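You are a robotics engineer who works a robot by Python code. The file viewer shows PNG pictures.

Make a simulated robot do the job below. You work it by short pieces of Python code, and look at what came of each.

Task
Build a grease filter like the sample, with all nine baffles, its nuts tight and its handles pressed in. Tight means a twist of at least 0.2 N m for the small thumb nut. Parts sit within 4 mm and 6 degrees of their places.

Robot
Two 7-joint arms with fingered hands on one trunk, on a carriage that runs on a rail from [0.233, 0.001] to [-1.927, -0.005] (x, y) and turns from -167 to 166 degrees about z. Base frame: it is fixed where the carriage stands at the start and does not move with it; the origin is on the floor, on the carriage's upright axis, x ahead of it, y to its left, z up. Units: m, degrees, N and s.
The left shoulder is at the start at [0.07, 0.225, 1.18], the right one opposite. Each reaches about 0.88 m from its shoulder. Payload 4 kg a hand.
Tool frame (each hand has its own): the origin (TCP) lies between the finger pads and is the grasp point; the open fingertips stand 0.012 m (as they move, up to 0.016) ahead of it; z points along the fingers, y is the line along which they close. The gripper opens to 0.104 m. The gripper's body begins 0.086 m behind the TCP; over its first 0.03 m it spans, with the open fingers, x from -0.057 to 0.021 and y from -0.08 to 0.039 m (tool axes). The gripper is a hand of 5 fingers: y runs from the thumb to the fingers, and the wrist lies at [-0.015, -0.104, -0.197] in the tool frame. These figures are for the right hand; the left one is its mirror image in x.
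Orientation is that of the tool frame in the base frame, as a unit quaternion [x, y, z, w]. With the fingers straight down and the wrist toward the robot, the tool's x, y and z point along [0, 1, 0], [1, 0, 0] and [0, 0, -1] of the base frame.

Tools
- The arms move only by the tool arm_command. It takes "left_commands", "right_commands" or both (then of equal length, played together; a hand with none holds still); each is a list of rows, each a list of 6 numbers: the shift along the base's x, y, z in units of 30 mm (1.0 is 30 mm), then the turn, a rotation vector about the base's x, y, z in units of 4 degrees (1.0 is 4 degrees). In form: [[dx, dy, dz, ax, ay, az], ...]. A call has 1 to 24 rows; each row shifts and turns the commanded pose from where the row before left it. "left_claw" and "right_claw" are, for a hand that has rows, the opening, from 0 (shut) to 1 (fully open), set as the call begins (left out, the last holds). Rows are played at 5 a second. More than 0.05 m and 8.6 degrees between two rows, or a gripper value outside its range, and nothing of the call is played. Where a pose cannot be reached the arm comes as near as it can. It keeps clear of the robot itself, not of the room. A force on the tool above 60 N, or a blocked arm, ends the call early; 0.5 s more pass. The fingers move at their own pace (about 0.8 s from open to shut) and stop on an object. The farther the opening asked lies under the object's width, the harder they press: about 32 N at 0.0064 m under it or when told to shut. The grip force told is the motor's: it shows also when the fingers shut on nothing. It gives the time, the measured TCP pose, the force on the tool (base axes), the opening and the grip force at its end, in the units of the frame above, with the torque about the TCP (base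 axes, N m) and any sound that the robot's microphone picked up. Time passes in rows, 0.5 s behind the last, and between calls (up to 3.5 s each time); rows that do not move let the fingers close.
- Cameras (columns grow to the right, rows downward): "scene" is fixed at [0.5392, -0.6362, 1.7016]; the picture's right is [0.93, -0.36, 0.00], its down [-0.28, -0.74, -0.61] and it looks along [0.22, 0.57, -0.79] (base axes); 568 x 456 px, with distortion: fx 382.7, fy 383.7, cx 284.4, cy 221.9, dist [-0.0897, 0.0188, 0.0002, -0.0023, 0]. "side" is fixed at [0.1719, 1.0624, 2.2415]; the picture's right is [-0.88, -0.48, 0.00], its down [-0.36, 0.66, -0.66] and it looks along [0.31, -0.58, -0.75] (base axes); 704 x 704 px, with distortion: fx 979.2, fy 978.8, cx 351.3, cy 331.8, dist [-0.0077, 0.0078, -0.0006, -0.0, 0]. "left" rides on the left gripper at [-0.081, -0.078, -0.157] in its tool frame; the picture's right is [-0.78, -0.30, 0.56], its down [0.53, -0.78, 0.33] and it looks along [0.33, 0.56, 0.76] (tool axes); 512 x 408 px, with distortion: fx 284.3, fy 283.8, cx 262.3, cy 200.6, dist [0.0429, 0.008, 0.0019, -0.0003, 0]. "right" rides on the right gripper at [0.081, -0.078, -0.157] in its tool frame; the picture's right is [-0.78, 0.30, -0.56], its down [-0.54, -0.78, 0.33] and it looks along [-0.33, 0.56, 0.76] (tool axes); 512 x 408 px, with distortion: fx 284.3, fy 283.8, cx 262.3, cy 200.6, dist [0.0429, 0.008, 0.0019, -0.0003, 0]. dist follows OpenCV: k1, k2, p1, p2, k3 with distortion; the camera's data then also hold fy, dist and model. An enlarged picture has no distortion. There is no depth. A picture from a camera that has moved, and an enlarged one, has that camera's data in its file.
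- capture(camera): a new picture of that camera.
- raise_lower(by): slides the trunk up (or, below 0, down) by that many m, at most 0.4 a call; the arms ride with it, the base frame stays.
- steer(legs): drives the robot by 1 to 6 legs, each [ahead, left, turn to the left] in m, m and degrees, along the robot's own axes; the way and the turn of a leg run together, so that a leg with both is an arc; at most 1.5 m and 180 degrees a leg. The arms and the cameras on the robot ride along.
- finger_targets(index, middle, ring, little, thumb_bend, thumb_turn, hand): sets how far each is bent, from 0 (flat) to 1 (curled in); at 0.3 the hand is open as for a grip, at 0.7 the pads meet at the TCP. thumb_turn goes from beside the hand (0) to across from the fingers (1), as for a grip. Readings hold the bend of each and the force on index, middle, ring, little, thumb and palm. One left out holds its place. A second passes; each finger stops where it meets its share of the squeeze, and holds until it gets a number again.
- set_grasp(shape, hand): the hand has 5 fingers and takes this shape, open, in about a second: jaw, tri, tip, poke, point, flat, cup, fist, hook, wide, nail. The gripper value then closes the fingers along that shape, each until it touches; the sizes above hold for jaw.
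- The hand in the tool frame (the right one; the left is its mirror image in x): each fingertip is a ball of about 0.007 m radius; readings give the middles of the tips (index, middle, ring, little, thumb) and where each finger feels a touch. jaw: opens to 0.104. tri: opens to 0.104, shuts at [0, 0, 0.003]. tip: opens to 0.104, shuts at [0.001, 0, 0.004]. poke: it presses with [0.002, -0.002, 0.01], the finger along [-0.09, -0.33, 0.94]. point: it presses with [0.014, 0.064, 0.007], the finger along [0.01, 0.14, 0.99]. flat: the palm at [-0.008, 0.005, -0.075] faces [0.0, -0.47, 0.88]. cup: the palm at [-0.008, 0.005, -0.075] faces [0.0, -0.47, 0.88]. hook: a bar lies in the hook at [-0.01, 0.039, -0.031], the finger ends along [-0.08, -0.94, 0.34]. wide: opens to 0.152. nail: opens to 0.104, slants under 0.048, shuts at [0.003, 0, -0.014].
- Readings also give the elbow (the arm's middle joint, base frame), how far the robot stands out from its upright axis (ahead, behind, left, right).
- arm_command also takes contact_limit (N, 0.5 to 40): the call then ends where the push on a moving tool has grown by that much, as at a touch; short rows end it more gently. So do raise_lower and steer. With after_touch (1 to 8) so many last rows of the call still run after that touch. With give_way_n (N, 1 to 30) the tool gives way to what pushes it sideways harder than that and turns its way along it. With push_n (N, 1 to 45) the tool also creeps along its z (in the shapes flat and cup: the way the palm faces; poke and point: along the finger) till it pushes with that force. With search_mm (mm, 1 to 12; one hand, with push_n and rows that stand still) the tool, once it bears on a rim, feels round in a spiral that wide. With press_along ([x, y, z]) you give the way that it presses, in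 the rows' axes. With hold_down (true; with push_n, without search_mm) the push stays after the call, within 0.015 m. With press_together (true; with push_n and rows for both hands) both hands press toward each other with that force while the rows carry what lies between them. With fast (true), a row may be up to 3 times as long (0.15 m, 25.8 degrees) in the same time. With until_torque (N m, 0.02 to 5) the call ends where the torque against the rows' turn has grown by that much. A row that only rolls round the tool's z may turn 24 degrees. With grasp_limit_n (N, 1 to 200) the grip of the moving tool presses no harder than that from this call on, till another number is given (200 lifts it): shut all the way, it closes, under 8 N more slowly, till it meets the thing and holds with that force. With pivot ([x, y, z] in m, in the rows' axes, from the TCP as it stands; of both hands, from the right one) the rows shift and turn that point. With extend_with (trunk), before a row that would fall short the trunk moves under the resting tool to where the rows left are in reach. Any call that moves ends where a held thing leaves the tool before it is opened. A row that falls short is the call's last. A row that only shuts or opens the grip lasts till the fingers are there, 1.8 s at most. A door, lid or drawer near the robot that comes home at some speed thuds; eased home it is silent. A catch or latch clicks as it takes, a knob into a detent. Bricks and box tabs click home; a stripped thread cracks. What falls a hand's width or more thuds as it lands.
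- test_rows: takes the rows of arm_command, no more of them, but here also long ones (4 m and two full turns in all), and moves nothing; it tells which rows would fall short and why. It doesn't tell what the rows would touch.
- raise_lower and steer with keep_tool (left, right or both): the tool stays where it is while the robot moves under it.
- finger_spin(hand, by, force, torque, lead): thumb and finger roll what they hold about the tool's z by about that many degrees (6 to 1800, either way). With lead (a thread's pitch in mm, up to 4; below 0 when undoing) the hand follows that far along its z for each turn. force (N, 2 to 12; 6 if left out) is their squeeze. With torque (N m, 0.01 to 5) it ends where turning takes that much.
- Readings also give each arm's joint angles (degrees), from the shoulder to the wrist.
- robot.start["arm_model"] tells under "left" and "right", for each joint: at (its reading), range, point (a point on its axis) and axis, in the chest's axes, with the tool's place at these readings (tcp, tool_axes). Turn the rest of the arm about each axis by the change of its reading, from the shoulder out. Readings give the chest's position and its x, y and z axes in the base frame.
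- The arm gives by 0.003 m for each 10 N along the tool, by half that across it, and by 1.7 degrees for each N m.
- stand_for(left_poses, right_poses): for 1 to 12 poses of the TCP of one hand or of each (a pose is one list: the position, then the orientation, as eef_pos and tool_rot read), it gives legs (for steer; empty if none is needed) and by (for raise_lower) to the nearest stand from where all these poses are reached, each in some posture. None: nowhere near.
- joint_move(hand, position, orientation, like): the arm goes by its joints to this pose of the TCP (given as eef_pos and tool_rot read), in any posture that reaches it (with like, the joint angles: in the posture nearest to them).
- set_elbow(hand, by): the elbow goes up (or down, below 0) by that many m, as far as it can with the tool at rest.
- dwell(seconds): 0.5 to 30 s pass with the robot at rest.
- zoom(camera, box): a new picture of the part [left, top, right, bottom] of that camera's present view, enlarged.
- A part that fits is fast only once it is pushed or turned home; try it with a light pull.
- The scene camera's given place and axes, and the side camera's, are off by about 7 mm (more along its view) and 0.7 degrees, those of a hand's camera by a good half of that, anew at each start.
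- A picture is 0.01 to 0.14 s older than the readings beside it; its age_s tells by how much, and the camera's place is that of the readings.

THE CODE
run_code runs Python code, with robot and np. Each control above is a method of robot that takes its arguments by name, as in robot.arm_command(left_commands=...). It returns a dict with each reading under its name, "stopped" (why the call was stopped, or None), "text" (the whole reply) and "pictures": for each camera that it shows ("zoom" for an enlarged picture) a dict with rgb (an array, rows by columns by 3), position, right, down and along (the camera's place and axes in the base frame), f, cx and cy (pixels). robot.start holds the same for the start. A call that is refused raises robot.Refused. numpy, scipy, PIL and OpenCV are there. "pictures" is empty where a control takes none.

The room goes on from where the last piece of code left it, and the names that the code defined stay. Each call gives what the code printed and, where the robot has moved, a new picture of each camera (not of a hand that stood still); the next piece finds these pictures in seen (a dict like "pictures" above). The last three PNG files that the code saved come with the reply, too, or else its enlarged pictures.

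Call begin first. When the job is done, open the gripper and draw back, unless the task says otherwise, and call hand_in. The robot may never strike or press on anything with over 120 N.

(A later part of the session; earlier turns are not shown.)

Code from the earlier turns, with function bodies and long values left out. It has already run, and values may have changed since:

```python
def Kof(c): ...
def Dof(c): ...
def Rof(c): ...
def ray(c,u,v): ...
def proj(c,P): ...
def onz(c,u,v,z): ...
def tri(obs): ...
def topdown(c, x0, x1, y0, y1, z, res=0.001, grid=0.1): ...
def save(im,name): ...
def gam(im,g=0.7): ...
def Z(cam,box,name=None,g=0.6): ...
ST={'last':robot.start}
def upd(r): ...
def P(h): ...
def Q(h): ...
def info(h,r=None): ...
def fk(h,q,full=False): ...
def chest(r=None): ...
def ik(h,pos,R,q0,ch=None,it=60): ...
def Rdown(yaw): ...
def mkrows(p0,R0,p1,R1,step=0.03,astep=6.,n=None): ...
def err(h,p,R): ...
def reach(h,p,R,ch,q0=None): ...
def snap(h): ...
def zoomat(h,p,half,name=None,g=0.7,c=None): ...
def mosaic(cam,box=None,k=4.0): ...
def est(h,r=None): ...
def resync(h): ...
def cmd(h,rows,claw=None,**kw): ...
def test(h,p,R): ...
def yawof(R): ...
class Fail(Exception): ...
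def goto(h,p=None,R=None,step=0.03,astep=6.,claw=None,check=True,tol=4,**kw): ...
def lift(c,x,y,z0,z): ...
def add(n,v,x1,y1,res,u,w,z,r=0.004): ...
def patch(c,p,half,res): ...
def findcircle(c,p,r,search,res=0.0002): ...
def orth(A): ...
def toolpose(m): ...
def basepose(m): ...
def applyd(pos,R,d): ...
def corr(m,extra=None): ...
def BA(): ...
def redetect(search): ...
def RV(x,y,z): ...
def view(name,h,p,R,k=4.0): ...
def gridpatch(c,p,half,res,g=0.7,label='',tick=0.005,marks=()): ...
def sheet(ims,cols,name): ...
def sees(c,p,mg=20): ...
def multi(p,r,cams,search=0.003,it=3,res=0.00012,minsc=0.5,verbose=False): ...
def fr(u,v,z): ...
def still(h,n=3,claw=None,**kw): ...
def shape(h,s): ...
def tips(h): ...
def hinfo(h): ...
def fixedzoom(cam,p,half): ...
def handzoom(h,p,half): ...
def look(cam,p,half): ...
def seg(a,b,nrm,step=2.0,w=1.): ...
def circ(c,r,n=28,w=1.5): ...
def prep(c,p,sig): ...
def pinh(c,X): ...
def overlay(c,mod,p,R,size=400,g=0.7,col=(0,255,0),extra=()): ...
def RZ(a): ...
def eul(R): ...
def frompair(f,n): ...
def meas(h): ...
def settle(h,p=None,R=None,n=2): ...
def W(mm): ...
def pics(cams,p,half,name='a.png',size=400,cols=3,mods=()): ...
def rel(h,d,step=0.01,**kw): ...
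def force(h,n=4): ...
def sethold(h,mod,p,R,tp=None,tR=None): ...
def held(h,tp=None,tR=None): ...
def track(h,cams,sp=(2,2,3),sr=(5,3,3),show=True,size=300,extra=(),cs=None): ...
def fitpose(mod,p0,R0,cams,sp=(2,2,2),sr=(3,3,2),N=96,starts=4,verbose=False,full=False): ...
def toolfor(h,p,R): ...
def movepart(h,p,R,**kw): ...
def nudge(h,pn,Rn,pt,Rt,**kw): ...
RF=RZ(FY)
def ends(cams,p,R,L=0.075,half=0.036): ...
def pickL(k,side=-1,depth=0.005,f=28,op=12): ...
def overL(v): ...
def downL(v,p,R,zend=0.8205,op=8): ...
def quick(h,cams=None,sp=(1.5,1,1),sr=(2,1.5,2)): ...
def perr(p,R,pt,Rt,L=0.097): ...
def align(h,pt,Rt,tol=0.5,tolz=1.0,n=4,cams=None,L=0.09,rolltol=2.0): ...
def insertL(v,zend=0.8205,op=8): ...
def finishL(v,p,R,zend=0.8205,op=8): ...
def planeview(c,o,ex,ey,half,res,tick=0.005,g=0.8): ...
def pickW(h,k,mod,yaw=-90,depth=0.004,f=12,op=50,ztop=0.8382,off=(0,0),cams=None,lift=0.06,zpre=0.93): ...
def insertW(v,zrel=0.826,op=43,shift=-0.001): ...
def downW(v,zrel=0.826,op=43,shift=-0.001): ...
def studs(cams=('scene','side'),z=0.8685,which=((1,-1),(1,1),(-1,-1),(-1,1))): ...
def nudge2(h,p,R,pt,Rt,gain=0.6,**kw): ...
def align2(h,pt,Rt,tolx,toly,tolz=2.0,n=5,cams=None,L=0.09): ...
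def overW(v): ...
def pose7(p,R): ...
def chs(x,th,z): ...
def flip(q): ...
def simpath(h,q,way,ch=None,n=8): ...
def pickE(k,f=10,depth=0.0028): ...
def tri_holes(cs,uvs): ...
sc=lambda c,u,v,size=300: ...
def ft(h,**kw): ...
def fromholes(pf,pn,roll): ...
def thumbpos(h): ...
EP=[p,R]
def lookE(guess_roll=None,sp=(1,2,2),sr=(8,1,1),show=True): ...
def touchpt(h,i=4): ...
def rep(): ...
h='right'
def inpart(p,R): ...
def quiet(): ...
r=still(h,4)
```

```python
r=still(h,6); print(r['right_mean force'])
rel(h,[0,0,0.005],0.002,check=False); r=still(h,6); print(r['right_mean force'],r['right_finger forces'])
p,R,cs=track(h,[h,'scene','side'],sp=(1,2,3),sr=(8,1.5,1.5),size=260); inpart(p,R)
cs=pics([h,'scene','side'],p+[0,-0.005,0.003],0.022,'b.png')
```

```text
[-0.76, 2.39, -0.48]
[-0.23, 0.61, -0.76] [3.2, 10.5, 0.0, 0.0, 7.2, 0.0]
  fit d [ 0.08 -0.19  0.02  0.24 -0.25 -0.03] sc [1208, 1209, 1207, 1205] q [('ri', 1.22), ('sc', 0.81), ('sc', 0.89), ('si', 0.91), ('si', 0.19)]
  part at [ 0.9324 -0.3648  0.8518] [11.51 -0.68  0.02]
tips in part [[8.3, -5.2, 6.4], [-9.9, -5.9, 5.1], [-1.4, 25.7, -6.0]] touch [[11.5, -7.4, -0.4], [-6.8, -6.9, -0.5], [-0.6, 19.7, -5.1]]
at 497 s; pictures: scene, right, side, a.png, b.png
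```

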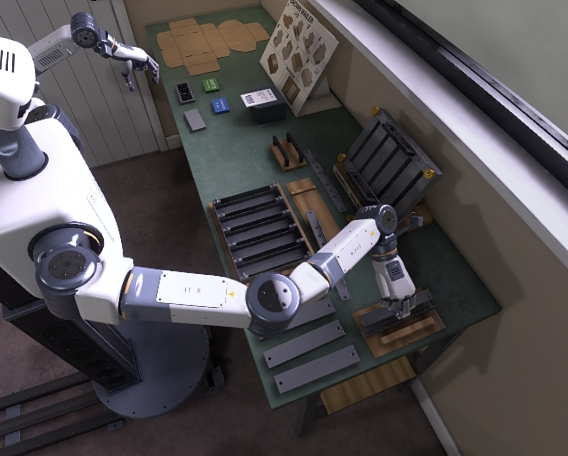

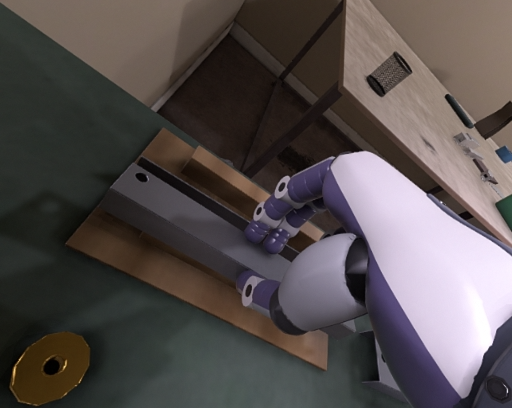

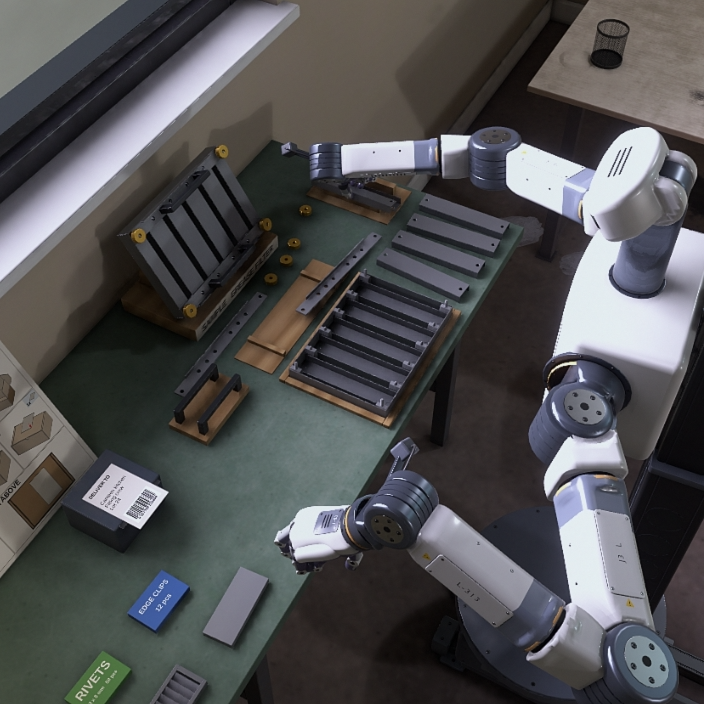

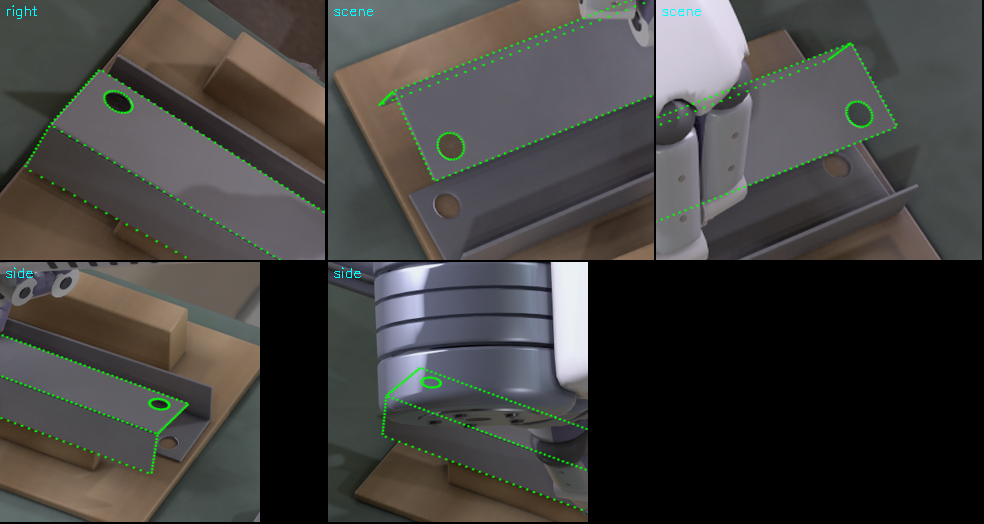

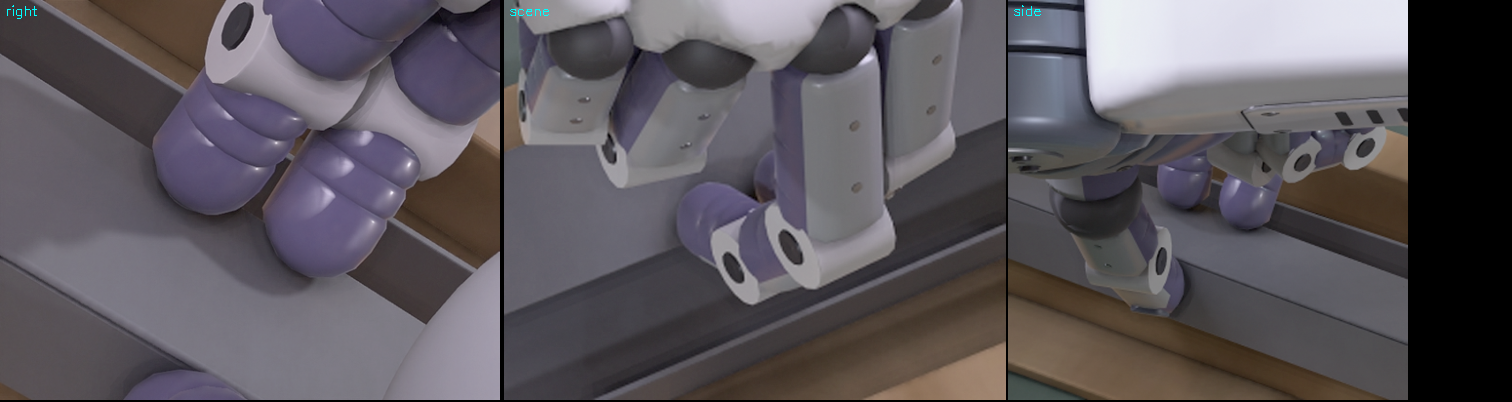

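```python
rel(h,[0,0,0.04],0.006); p,R,q=quick(h,[h,'scene','side'],sr=(4,1.5,1.5)); print(p,eul(R),q.round(1)); hinfo(h)
RE=RF*RV(5,0,0)
movepart(h,[0.80,-0.24,0.893],RF*RV(9,0,0),step=0.012,astep=1); hinfo(h)
movepart(h,fr(0,-0.135,0.893),RE,step=0.012,astep=1); hinfo(h)
movepart(h,fr(0,-0.135,0.878),RE,step=0.005); still(h,2)
p,R,cs=track(h,[h,'scene','side'],sp=(1.5,1.5,1.5),sr=(4,2,2),size=300); print(perr(p,R,fr(0,-0.135,0.878),RF,0.088)); info(h)
```

```text
[ 0.9324 -0.3655  0.8921] [11.26 -0.78  0.01] [0.8 0.5 0.8 0.7 0.3]
tri w 0.0204 gf 9.2 bend [0.64, 0.63, 1.0, 1.0, 0.62, 1.0] ff [3.3, 10.6, 0.0, 0.0, 6.9, 0.0] tips [[8.7, 16.0, 2.6], [-9.1, 16.7, 3.5], [-25.1, -4.7, -64.7], [-36.6, -5.5, -71.1], [-0.4, -17.8, 3.2]]
tri w 0.0205 gf 8.6 bend [0.64, 0.63, 1.0, 1.0, 0.62, 1.0] ff [4.1, 8.9, 0.0, 0.0, 6.7, 0.1] tips [[8.7, 16.0, 2.6], [-9.1, 16.7, 3.5], [-25.1, -4.7, -64.7], [-36.6, -5.5, -71.1], [-0.4, -17.8, 3.2]]
tri w 0.0165 gf 9.2 bend [0.64, 0.63, 1.0, 1.0, 0.63, 1.0] ff [4.9, 10.4, 0.1, 0.1, 7.6, 0.0] tips [[8.2, 15.6, 3.8], [-8.1, 16.0, 4.9], [-25.1, -4.7, -64.7], [-36.6, -5.5, -71.1], [0.7, -17.2, 2.3]]
  fit d [ 0.83  0.94 -0.27 -0.72 -1.02  0.6 ] sc [1260, 1260, 1259, 1260] q [('ri', 1.09), ('sc', 0.98), ('sc', 1.2), ('si', 1.0), ('si', 0.06)]
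  part at [ 0.703  -0.1438  0.8779] [ 4.57 -0.97  0.62]
[[ 1.5029 -1.5649 -1.5976]
 [ 1.4678 -0.1184  1.3941]]
right t 506.6 pos [ 0.7004 -0.1339  0.883 ] F [-0.2, 0.0, -1.7] T [0.02, 0.01, 0.01] w 0.0162 gf 8.9 J [113.5, 5.3, -136.5, 100.2, 105.1, -98.2, 172.3] stop None
at 507 s; pictures: scene, right, side, a.png
```

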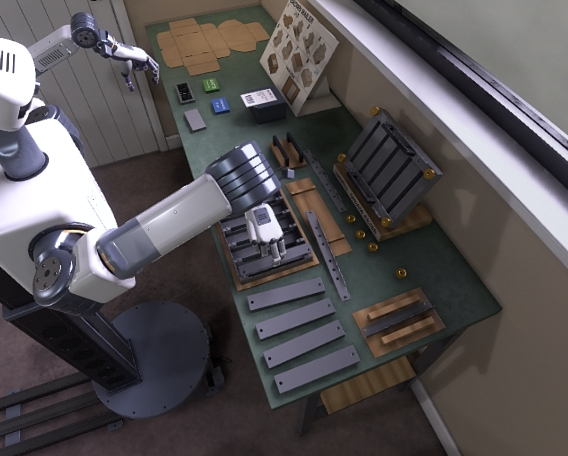

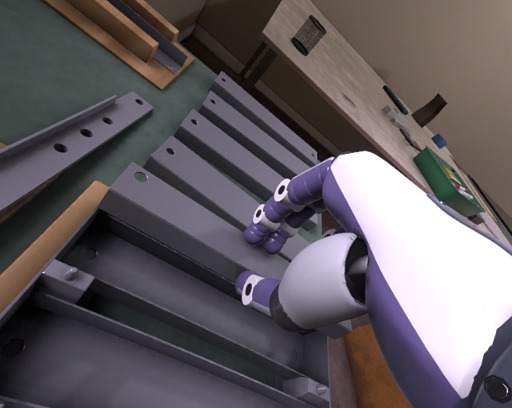

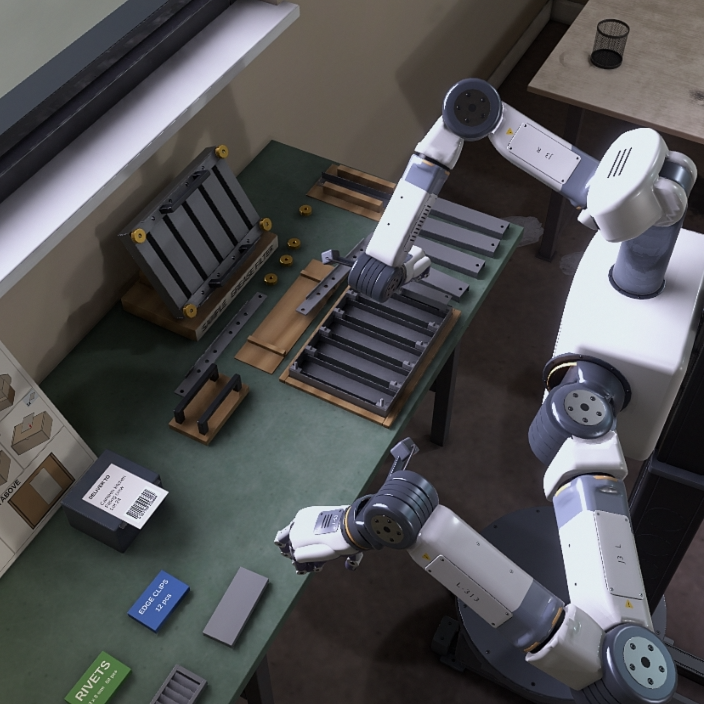

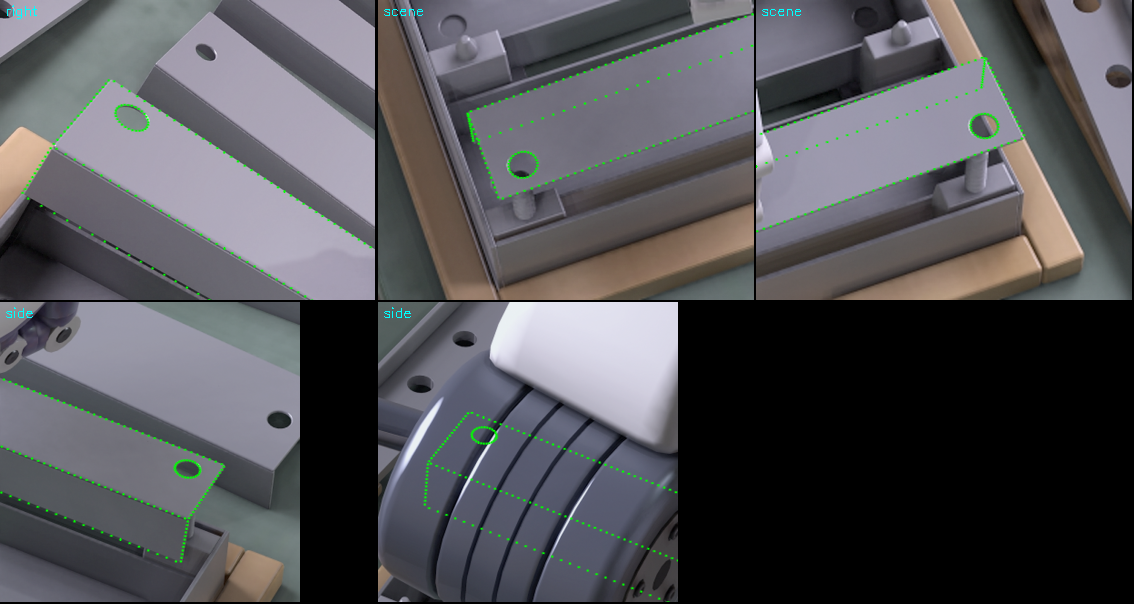

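```python
CAMS=[h,'scene','side']
nudge(h,p,R,fr(0,-0.135,0.8735),RE,step=0.003,check=False); still(h,1); info(h)
p,R=align2(h,fr(0,-0.135,0.8735),RE,0.7,0.8,1.5,cams=CAMS,L=0.088)
r=nudge2(h,p,R,fr(0,-0.135,0.863),RE,step=0.002,contact_limit=2.0)
p,R,cs=track(h,CAMS,sp=(1.5,1.5,1.5),sr=(4,2,2),size=300); print(perr(p,R,fr(0,-0.135,0.863),RF,0.088)); info(h); hinfo(h)
```

```text
right t 507.7 pos [ 0.6992 -0.1331  0.8791] F [-0.7, 0.7, -0.4] T [0.02, -0.06, -0.01] w 0.0162 gf 8.7 J [111.8, 6.3, -135.3, 99.5, 104.5, -99.3, 172.1] stop None
  align z0.8735 [[0.2, -0.3, -0.1], [0.1, 0.0, -0.4]] roll -0.1 q [1.1 1.1 1.3 0.9 0.1]
  fit d [0.33 0.62 0.72 0.16 0.09 0.05] sc [1025, 1025, 1025, 1025] q [('ri', 0.74), ('sc', 0.99), ('sc', 1.14), ('si', 0.66), ('si', 0.04)]
  part at [ 0.7015 -0.1428  0.8638] [5.07 0.09 0.26]
[[-0.0953 -0.0142  0.9522]
 [-0.0967  0.323   0.6618]]
right t 509.2 pos [ 0.6999 -0.1333  0.868 ] F [-0.2, -0.7, -1.9] T [0.01, 0.0, -0.04] w 0.0162 gf 9.1 J [111.2, 5.3, -136.6, 98.9, 104.6, -97.9, 172.4] stop None
tri w 0.0162 gf 9.1 bend [0.65, 0.63, 1.0, 1.0, 0.63, 1.0] ff [4.7, 10.2, 0.0, 0.0, 7.4, 0.1] tips [[8.0, 14.0, 4.3], [-8.1, 16.0, 4.9], [-25.1, -4.7, -64.7], [-36.6, -5.5, -71.1], [-0.2, -15.9, 2.3]]
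at 509 s; pictures: scene, right, side, a.png
```

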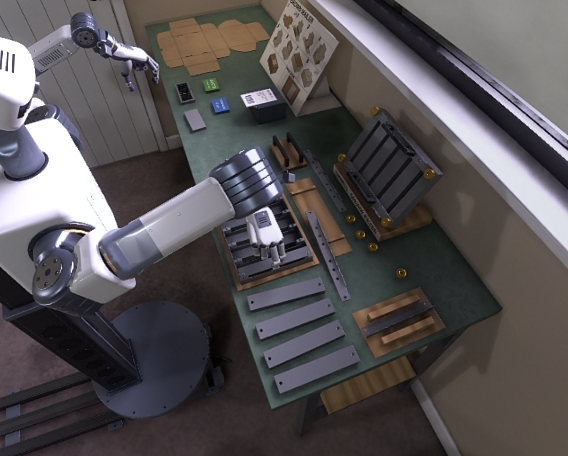

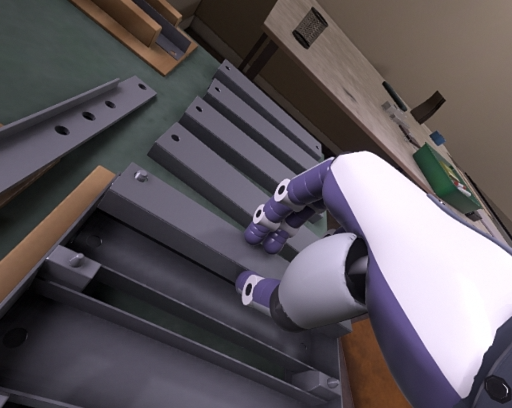

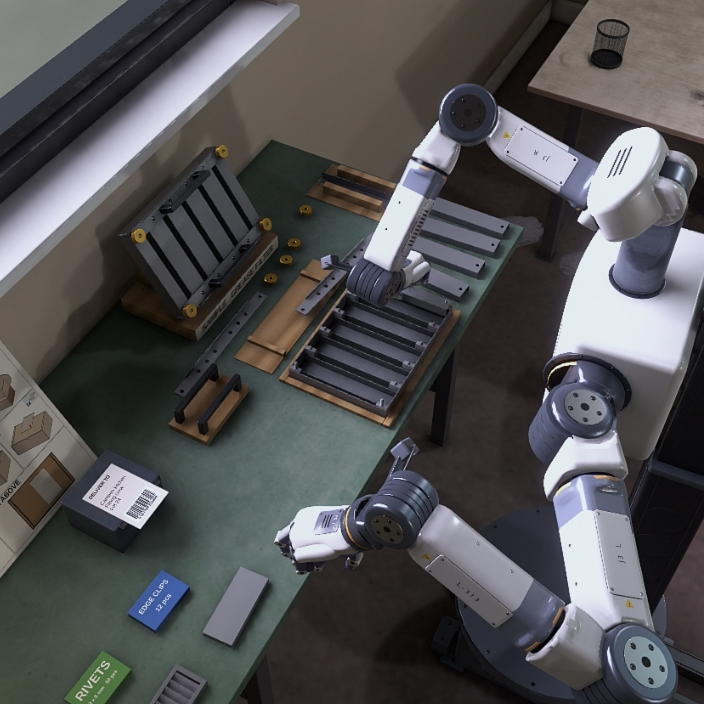

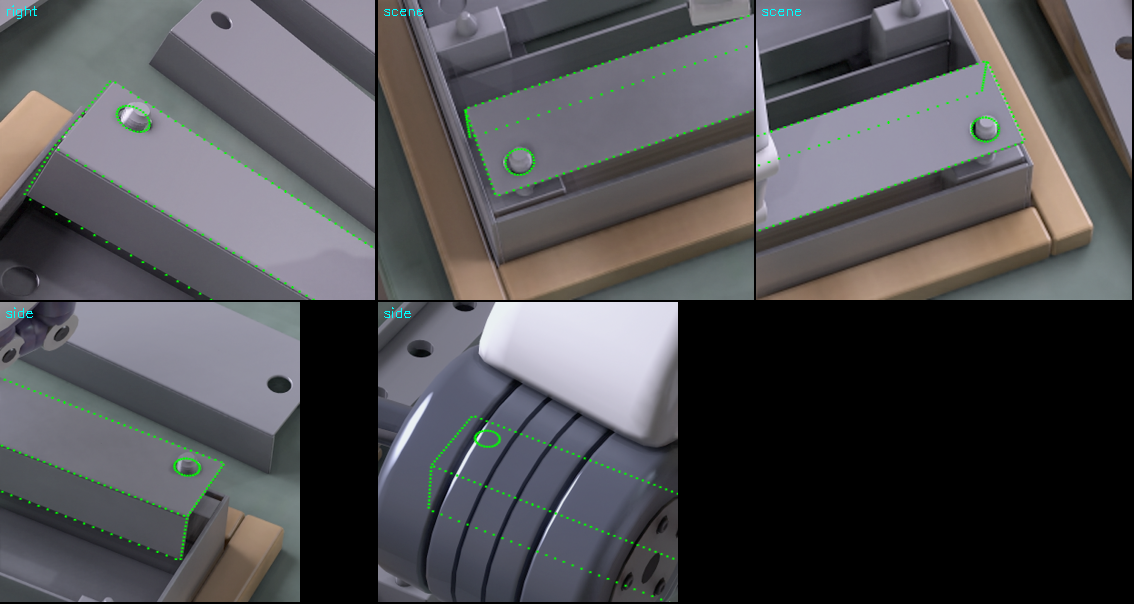

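```python
r=rel(h,[0,0,-0.012],0.002,contact_limit=2.0,check=False); info(h); print(held(h)[0])
still(h,5,W(33)); hinfo(h); info(h); resync(h); rel(h,[0,0,0.02],0.006,check=False); rel(h,[0.01,-0.01,0.06],0.02,check=False)
p=fr(0,-0.135,0.852); cs=ends(CAMS,p,RF); p,R=fitpose('E',p,RF*RV(-8,0,0),cs,(1,1,2),(12,1,1),verbose=True); print((p-fr(0,-0.135,0.8515))*1000,eul(R))
sheet([overlay(c,'E',p,R,300) for c in cs],3,'a.png')
```

```text
STOPPED stopped in row 7 (right hand): the force on the tool changed by as much as was asked; the commanded pose now lies on the row's line, as far along as the tool got
right t 511.4 pos [ 0.7015 -0.1318  0.8579] F [0.1, 0.0, 0.3] T [0.01, 0.01, 0.0] w 0.0161 gf 8.6 J [111.3, 3.3, -139.2, 98.1, 105.7, -95.0, 172.2] stop stopped in row 7 (right hand): the force on the tool changed by as much as was asked; the commanded pose now lies on the row's line, as far along as the tool got
[ 0.703  -0.1417  0.853 ]
tri w 0.0317 gf 0.0 bend [0.57, 0.57, 0.95, 0.96, 0.58, 1.0] ff [0.0, 0.0, 0.1, 0.0, 0.0, 0.1] tips [[7.9, 23.0, 4.1], [-8.9, 24.3, 5.0], [-25.2, -7.4, -55.3], [-36.4, -8.6, -61.9], [-0.1, -25.2, 3.0]]
right t 513.3 pos [ 0.7014 -0.132   0.8578] F [1.0, 0.1, -0.1] T [0.0, 0.02, 0.01] w 0.0317 gf 0.0 J [111.3, 3.3, -139.2, 98.2, 105.7, -95.0, 172.2] stop None
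  fit d [ -0.01  -0.24   0.86 -16.73  -0.03   0.02] sc [1234, 1233, 1234, 1233] q [('ri', 0.45), ('ri', 0.56), ('sc', 0.72), ('sc', 0.79), ('si', 0.75), ('si', 0.76)]
[-0.013  -0.1144  1.3796] [-24.73  -0.02   0.18]
at 516 s; pictures: scene, right, side, a.png
```

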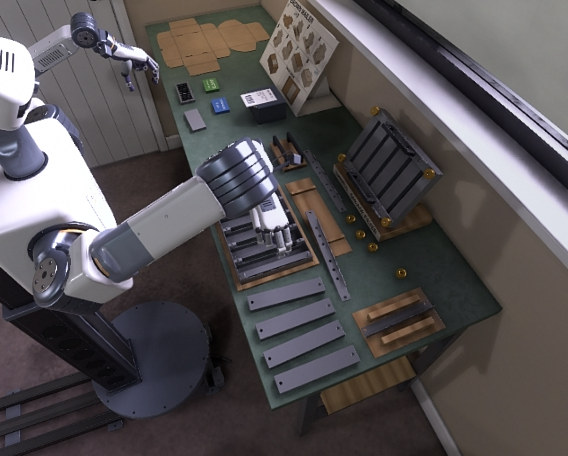

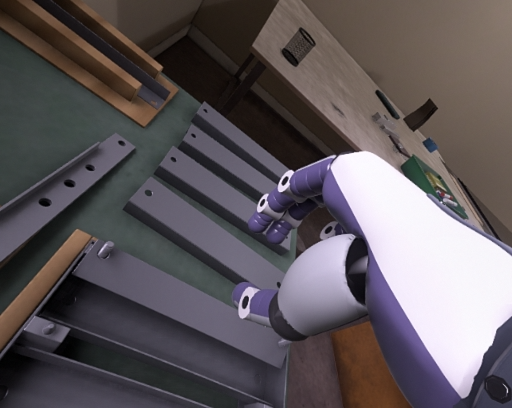

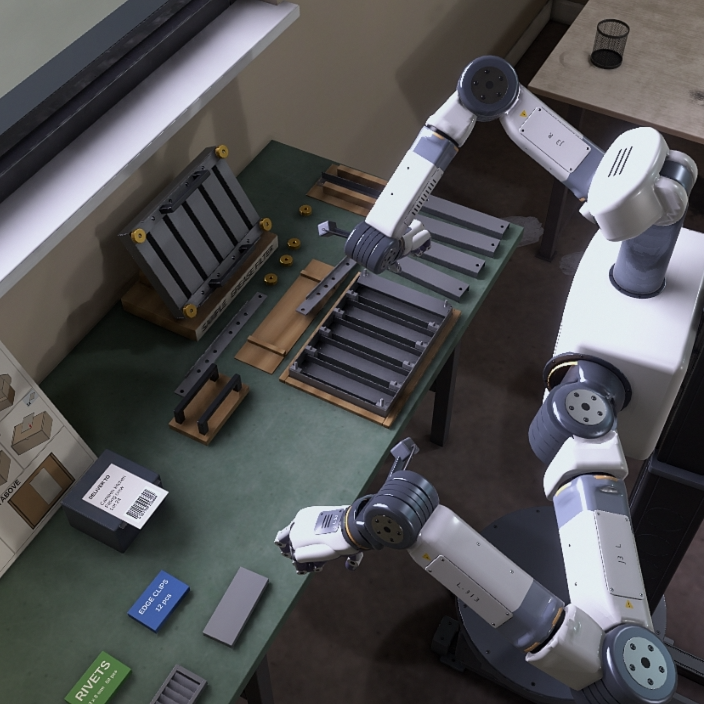

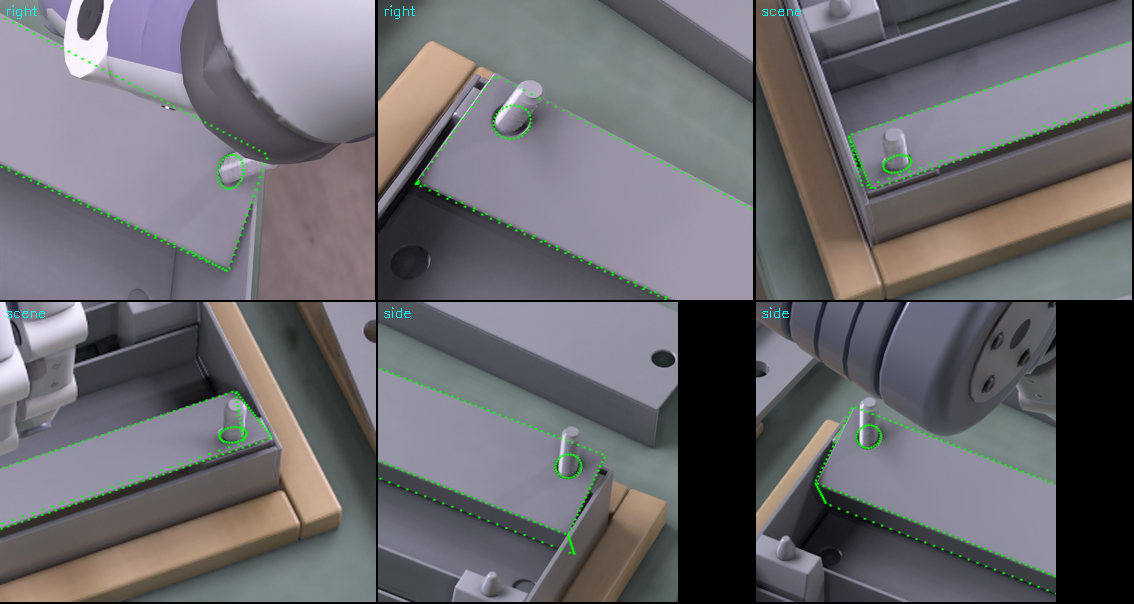

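```python
h='right'; resync(h)
goto(h,[0.72,-0.20,0.97],Rdown(-60),claw=W(48)); goto(h,[0.70,-0.22,0.97],Rdown(10)); goto(h,[0.70,-0.22,0.96],Rdown(85)); info(h)
p,R,cs=pickW(h,'U0','U',yaw=90,depth=0.0045,f=11,op=48,cams=[h,'side'])
```

```text
right t 523.3 pos [ 0.6993 -0.2206  0.96  ] F [0.2, -0.4, -0.3] T [0.03, -0.01, 0.0] w 0.0476 gf 0.0 J [118.2, 71.6, -120.1, 110.6, 126.1, -59.0, -53.1] stop None
(array([-0.523 ,  0.2822, -1.3171]), array([0.0843, 0.2238, 0.06  ]))
tri w 0.0354 gf 11.0 bend [0.56, 0.56, 1.0, 1.0, 0.56, 1.0] ff [4.8, 4.9, 0.0, 0.0, 9.5, 0.0] tips [[8.9, 24.6, 4.5], [-9.0, 25.1, 4.0], [-25.1, -5.9, -64.9], [-35.5, -6.4, -69.6], [-0.4, -25.0, 3.2]]
[[0.0096, 0.0204, 0.0037], [-0.0083, 0.0203, 0.0035], None, None, [0.0005, -0.02, 0.0034]]
tri w 0.0353 gf 11.1 bend [0.56, 0.56, 1.0, 1.0, 0.56, 1.0] ff [4.6, 4.8, 0.1, 0.1, 9.4, 0.0] tips [[8.9, 24.6, 4.5], [-9.0, 25.1, 4.0], [-25.5, -4.4, -66.0], [-36.9, -5.8, -70.3], [-0.4, -25.0, 3.2]]
  fit d [-0.91 -0.18 -0.21 -0.99 -0.74 -0.08] sc [833, 833, 833, 833] q [('ri', 0.87), ('si', 0.97), ('si', 0.75)]
  part at [ 0.6992 -0.2188  0.898 ] [-0.87 -0.79 -4.74]
at 533 s; pictures: scene, right, side, a.png
```

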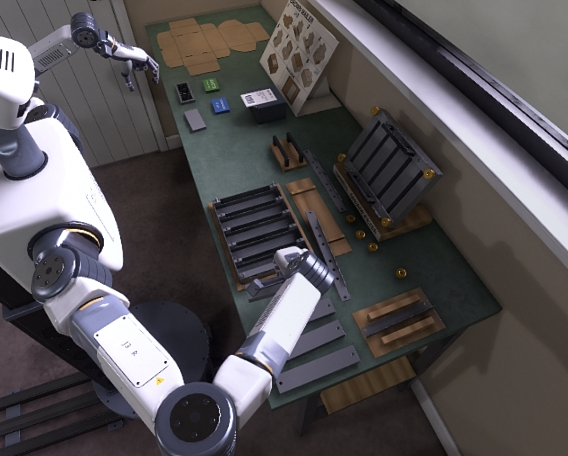

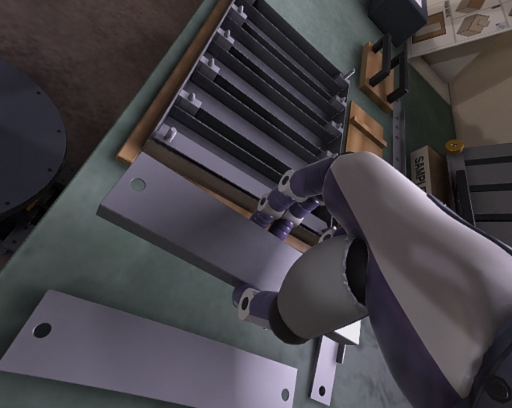

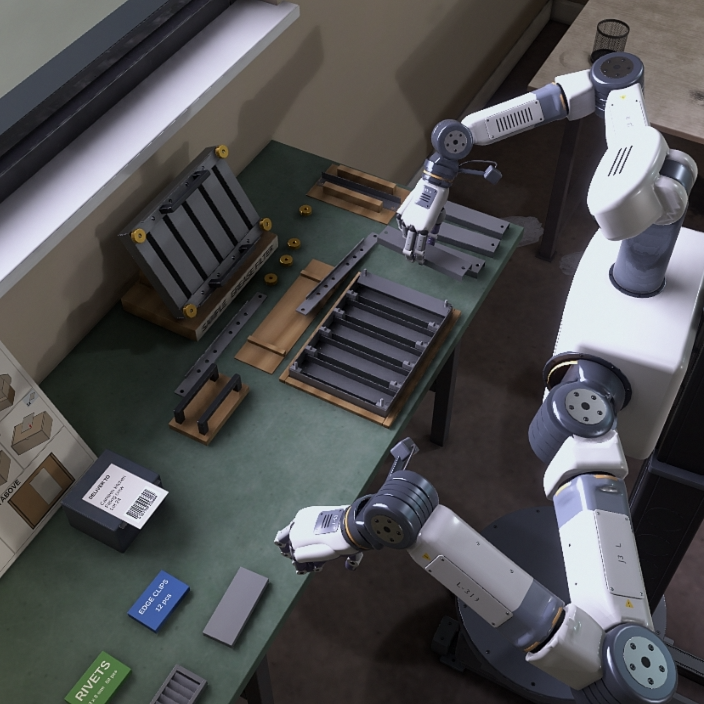

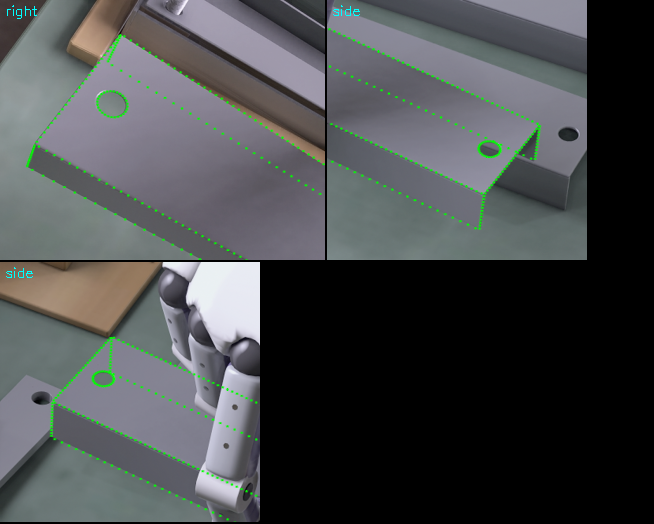

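```python
def placeU(v,zrel=0.8535,op=42,shift=0.0015):
    h='right'; cams=[h,'side','scene']
    movepart(h,fr(0,v,0.897),RF,step=0.02,astep=3); movepart(h,fr(0,v,0.876),RF,step=0.008); still(h,1)
    p,R=align2(h,fr(0,v,0.876),RF,0.6,1.6,2.2,cams=cams,n=6)
    r=nudge2(h,p,R,fr(0,v,0.8625),RF,step=0.004,contact_limit=2.5)
    if r['stopped']: raise Fail('touch at the wall')
    p,R=align2(h,fr(0,v,0.8625),RF,0.9,1.4,2.0,cams=cams,n=5)
    r=nudge2(h,p,R,fr(0,v,zrel),RF,step=0.002,contact_limit=2.5); info(h)
    p,R,q=quick(h,cams); e=perr(p,R,fr(0,v,0.8515),RF,0.088); print('before release',e.round(1).tolist(),q.round(1))
    if e[:,2].max()>5.5 or np.abs(e[:,:2]).max()>2.2: raise Fail('not on the pins')
    cmd(h,[[0,shift/0.03/2,0,0,0,0]]*2+[[0]*6]*3,W(op)); hinfo(h); info(h); rel(h,[0,0,0.016],0.005); rel(h,[0,0,0.06],0.02)
    p=fr(0,v,0.8515);cs=ends(cams,p,RF); p,R=fitpose('U',p,RF,cs,(1,1,1),(2,1,1),verbose=True); print('seated',(p-fr(0,v,0.8515))*1000,eul(R))
    sheet([overlay(c,'U',p,R,260) for c in cs[:4]],4,'a.png')
placeU(-0.081)
```

```text
align z0.8760 [[-1.4, -1.4, 1.2], [-1.4, 0.2, -1.7]] roll 0.4 q [0.9 1.1 1.  0.8 0. ]
  align z0.8760 [[-0.7, -0.7, 0.9], [-0.7, -1.1, -1.0]] roll 0.5 q [0.5 1.1 1.  0.8 0.2]
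  align z0.8760 [[-0.4, 0.5, 0.4], [-0.4, 0.0, -0.1]] roll 0.4 q [0.9 1.1 0.9 0.6 0.2]
  align z0.8625 [[0.3, -0.3, -0.1], [0.3, -0.4, 0.4]] roll -0.4 q [0.7 1.1 1.  0.9 0.2]
right t 540.6 pos [ 0.7009 -0.0892  0.8518] F [0.6, 0.5, -0.3] T [0.04, 0.01, 0.0] w 0.0356 gf 10.5 J [103.8, 49.4, -123.4, 109.8, 118.7, -34.9, -46.2] stop None
before release [[0.7, 0.2, 1.7], [0.7, -0.2, 2.0]] [0.7 1.1 0.9 0.9 0.1]
tri w 0.041 gf 0.0 bend [0.54, 0.54, 1.0, 1.0, 0.54, 1.0] ff [0.0, 0.0, 0.0, 0.0, 0.5, 0.0] tips [[8.1, 28.5, 3.8], [-8.7, 26.8, 3.9], [-25.5, -4.4, -66.0], [-36.9, -5.8, -70.3], [0.8, -28.8, 2.8]]
right t 542.1 pos [ 0.7013 -0.0872  0.852 ] F [-0.1, -0.9, 0.5] T [-0.03, -0.02, 0.02] w 0.041 gf 0.0 J [103.4, 49.1, -123.0, 109.5, 119.3, -35.2, -46.3] stop None
  fit d [ 0.96  0.35 -0.68  0.12  0.13 -0.08] sc [1214, 1134, 1207, 1210] q [('ri', 0.65), ('ri', 0.2), ('si', 0.97), ('si', 0.91), ('sc', 0.73), ('sc', 0.15)]
seated [ 0.9567  0.3487 -0.6795] [0.12 0.13 0.07]
at 545 s; pictures: scene, right, side, a.png
```

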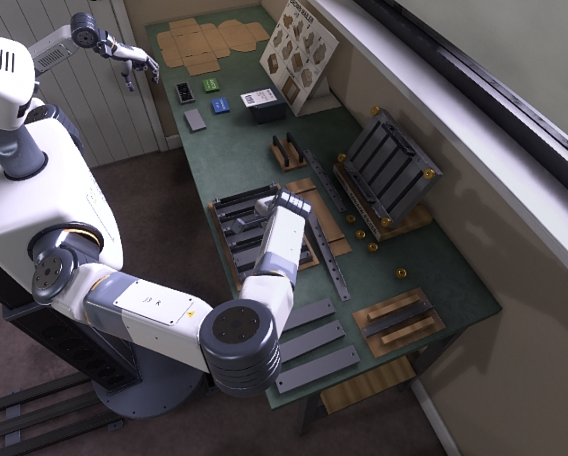

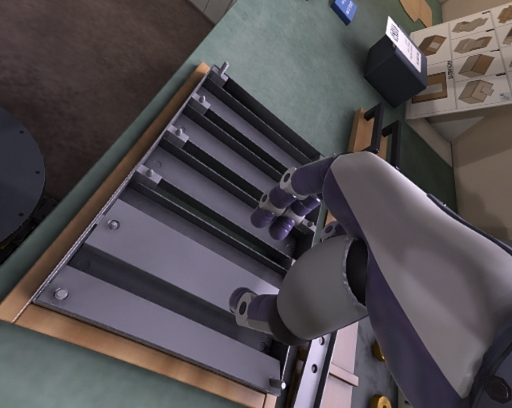

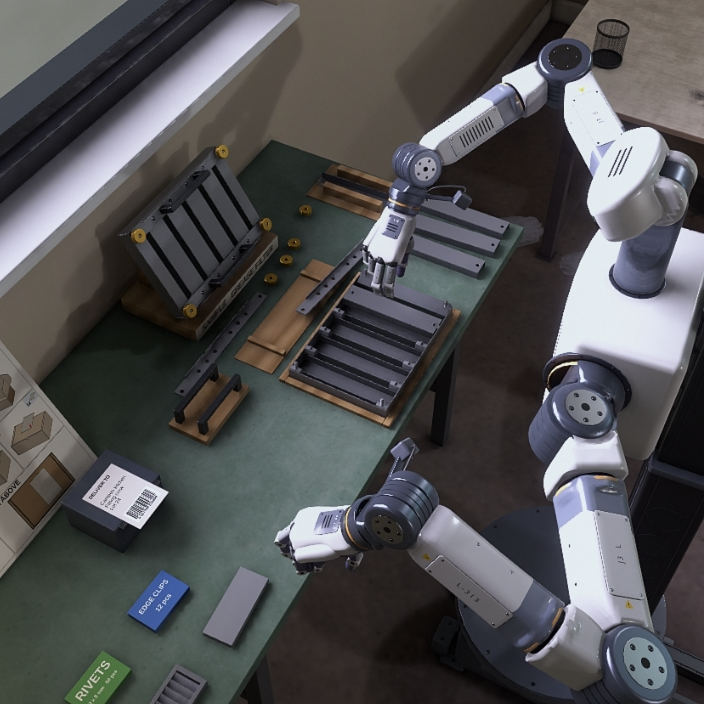

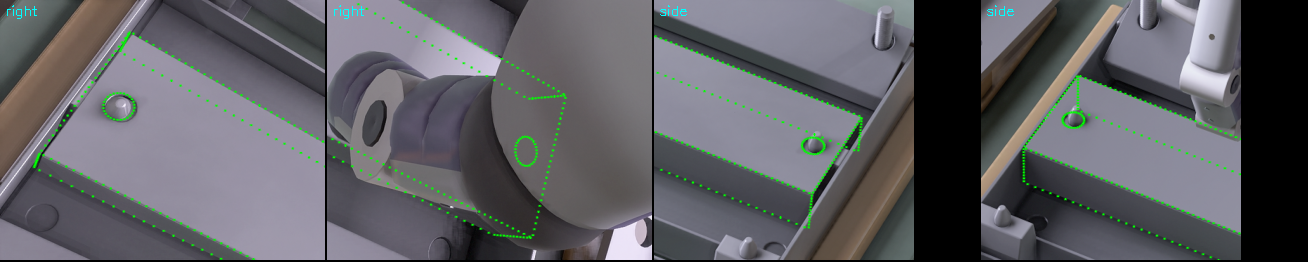

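```python
p,R,cs=pickW(h,'U1','U',yaw=90,depth=0.004,f=11,op=47,cams=[h,'side'])
placeU(-0.027,zrel=0.8552,op=41.5)
```

```text
(array([0.1845, 0.3978, 0.0359]), array([0.4318, 0.2308, 0.2027]))
tri w 0.0347 gf 11.3 bend [0.56, 0.57, 1.0, 1.0, 0.57, 1.0] ff [5.0, 4.9, 0.1, 0.1, 9.7, 0.0] tips [[9.0, 25.1, 4.1], [-9.1, 25.0, 4.1], [-24.6, -5.5, -65.0], [-36.8, -4.5, -69.5], [0.1, -24.6, 3.0]]
[[0.0094, 0.0199, 0.0037], [-0.0092, 0.0193, 0.0042], None, None, [0.0006, -0.0198, 0.0034]]
tri w 0.0345 gf 11.7 bend [0.56, 0.57, 1.0, 1.0, 0.57, 1.0] ff [5.4, 4.8, 0.1, 0.0, 10.1, 0.0] tips [[7.8, 23.6, 4.4], [-9.1, 25.0, 4.1], [-24.6, -5.5, -65.0], [-36.8, -4.5, -69.5], [1.0, -26.3, 2.9]]
  fit d [ 0.1   0.02 -0.52  0.35 -0.25 -0.77] sc [836, 835, 836, 836] q [('ri', 0.71), ('si', 0.97), ('si', 0.87)]
  part at [ 0.6965 -0.2872  0.8973] [ 0.37 -0.24 -0.43]
  align z0.8760 [[1.1, -1.6, 0.4], [1.1, 1.2, 0.8]] roll -0.2 q [0.7 1.1 0.9 0.9 0. ]
  align z0.8760 [[0.8, 0.6, 1.1], [0.8, -0.4, -0.3]] roll -0.0 q [0.8 1.1 0.8 1.  0. ]
  align z0.8760 [[0.1, 1.2, 0.2], [0.1, -0.1, 0.2]] roll 0.2 q [0.8 1.1 0.9 1.  0.1]
  align z0.8625 [[-0.4, -0.6, 0.4], [-0.4, -0.4, -0.0]] roll -0.3 q [0.7 1.2 1.  1.  0. ]
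right t 563.4 pos [ 0.7022 -0.035   0.8549] F [0.5, 0.6, -1.2] T [0.0, 0.03, -0.02] w 0.0353 gf 10.9 J [101.3, 41.4, -120.1, 107.3, 117.0, -33.7, -39.6] stop None
before release [[-0.6, -0.2, 3.8], [-0.6, 0.2, 3.8]] [0.6 1.2 1.  1.  0. ]
tri w 0.0416 gf 0.0 bend [0.54, 0.54, 1.0, 1.0, 0.54, 1.0] ff [0.0, 0.0, 0.1, 0.0, 1.6, 0.0] tips [[9.2, 28.1, 4.1], [-9.3, 28.2, 2.8], [-24.6, -5.5, -65.0], [-36.8, -4.5, -69.5], [0.7, -29.3, 2.2]]
right t 565.0 pos [ 0.7007 -0.0318  0.8552] F [-0.5, -0.2, 0.0] T [0.04, 0.0, -0.02] w 0.0416 gf 0.0 J [101.2, 41.0, -120.0, 107.1, 116.8, -33.6, -39.2] stop None
  fit d [-0.42  0.26 -0.55  0.23  0.16 -0.09] sc [1414, 1414, 1414, 1414] q [('ri', 0.96), ('ri', 0.31), ('si', 1.07), ('si', 1.01), ('sc', 0.87), ('sc', 0.05)]
seated [-0.418   0.2554 -0.5467] [0.23 0.16 0.06]
at 567 s; pictures: scene, right, side, a.png
```

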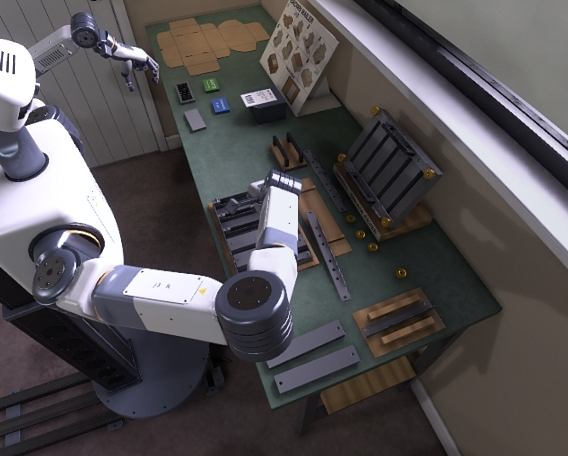

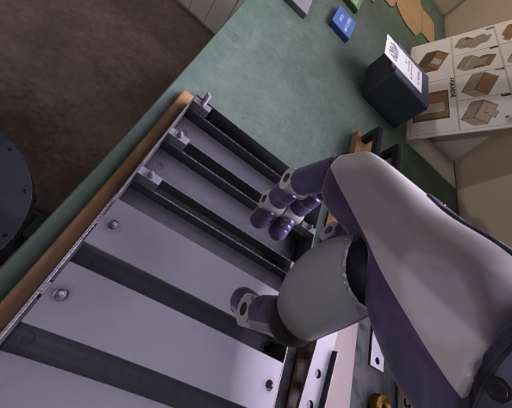

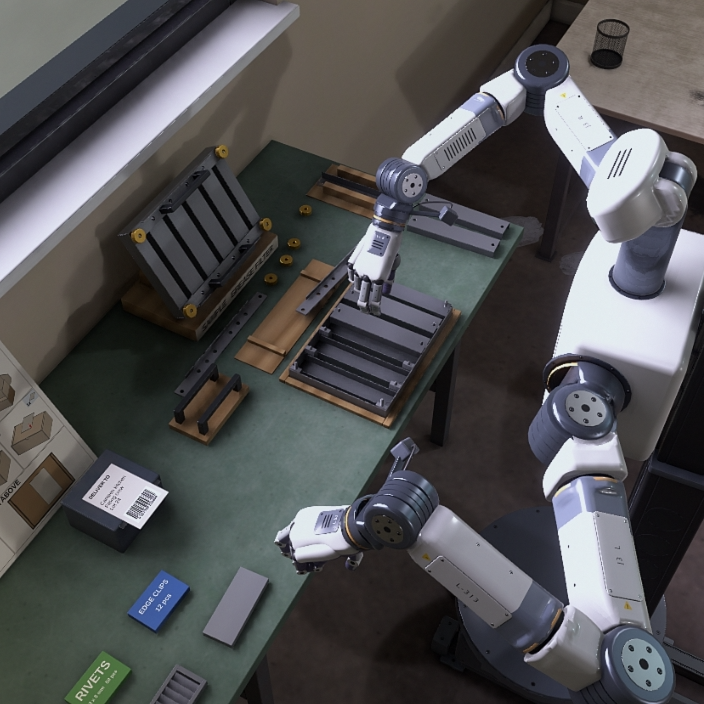

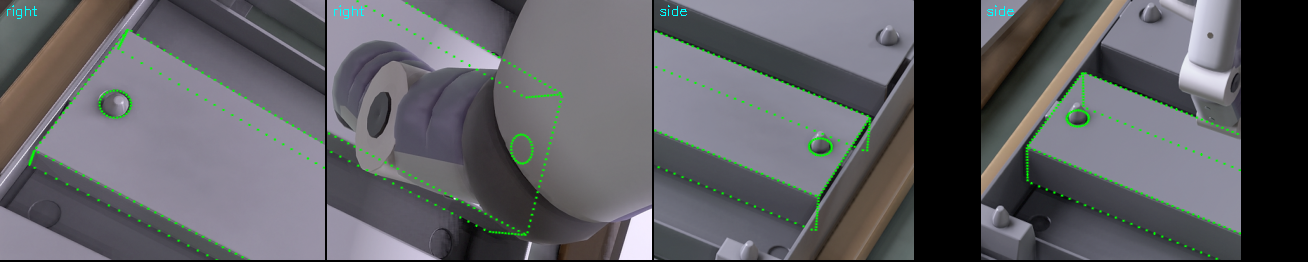

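```python
p,R,cs=pickW(h,'U2','U',yaw=90,depth=0.004,f=11,op=46.5,cams=[h,'side'])
placeU(0.027,zrel=0.8552,op=41.5)
```

```text
(array([0.9023, 0.5381, 0.4071]), array([0.0165, 0.1572, 0.1558]))
tri w 0.0334 gf 11.1 bend [0.56, 0.57, 1.0, 1.0, 0.56, 1.0] ff [5.5, 4.8, 0.0, 0.1, 10.1, 0.0] tips [[8.7, 24.1, 4.8], [-7.6, 23.3, 3.9], [-25.0, -6.0, -64.6], [-37.6, -6.1, -69.9], [-0.3, -26.6, 3.0]]
[[0.0098, 0.0186, 0.0046], [-0.0084, 0.0189, 0.0043], None, None, [-0.0008, -0.0205, 0.0029]]
tri w 0.0336 gf 11.6 bend [0.56, 0.57, 1.0, 1.0, 0.56, 1.0] ff [5.3, 4.9, 0.0, 0.0, 10.1, 0.0] tips [[8.7, 24.1, 4.8], [-7.6, 23.3, 3.9], [-24.6, -5.4, -65.7], [-37.5, -5.3, -71.6], [-0.3, -26.6, 3.0]]
  fit d [-0.57 -0.17 -1.09 -0.55 -1.26  0.18] sc [837, 837, 837, 837] q [('ri', 0.75), ('si', 0.96), ('si', 0.88)]
  part at [ 0.6928 -0.3531  0.8971] [-0.56 -1.27  3.26]
  align z0.8760 [[0.9, 0.4, 2.2], [0.9, -1.1, -1.1]] roll 0.3 q [0.6 1.1 0.9 1.1 0. ]
  align z0.8760 [[0.5, -0.2, 0.4], [0.5, -0.3, -1.3]] roll 0.3 q [0.7 1.1 0.9 1.  0. ]
  align z0.8625 [[0.3, 0.1, 0.6], [0.3, 0.1, 0.3]] roll 0.2 q [0.5 1.2 1.  1.  0. ]
right t 587.7 pos [0.6998 0.0198 0.8562] F [-0.3, 0.8, -1.0] T [-0.01, -0.01, 0.04] w 0.0344 gf 10.9 J [96.5, 34.2, -114.4, 104.3, 108.3, -34.0, -28.2] stop None
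before release [[-0.4, 0.9, 4.1], [-0.4, -1.1, 2.8]] [0.5 1.2 1.  1.1 0. ]
tri w 0.0402 gf 0.1 bend [0.54, 0.54, 1.0, 1.0, 0.54, 1.0] ff [0.0, 0.0, 0.0, 0.0, 2.9, 0.0] tips [[9.0, 28.4, 3.7], [-9.3, 28.6, 5.3], [-24.6, -5.4, -65.7], [-37.5, -5.3, -71.6], [-0.1, -29.6, 3.7]]
right t 589.3 pos [0.7018 0.0214 0.8562] F [0.3, 0.9, -1.1] T [0.07, -0.03, -0.02] w 0.0402 gf 0.1 J [96.5, 33.9, -114.3, 104.2, 108.2, -34.0, -28.1] stop None
  fit d [-0.29  0.61 -0.18  0.16  0.01 -0.  ] sc [1330, 1329, 1329, 1329] q [('ri', 0.95), ('ri', 0.3), ('si', 0.98), ('si', 0.96), ('sc', 0.72), ('sc', 0.1)]
seated [-0.2883  0.6085 -0.1784] [0.16 0.01 0.15]
at 592 s; pictures: scene, right, side, a.png
```

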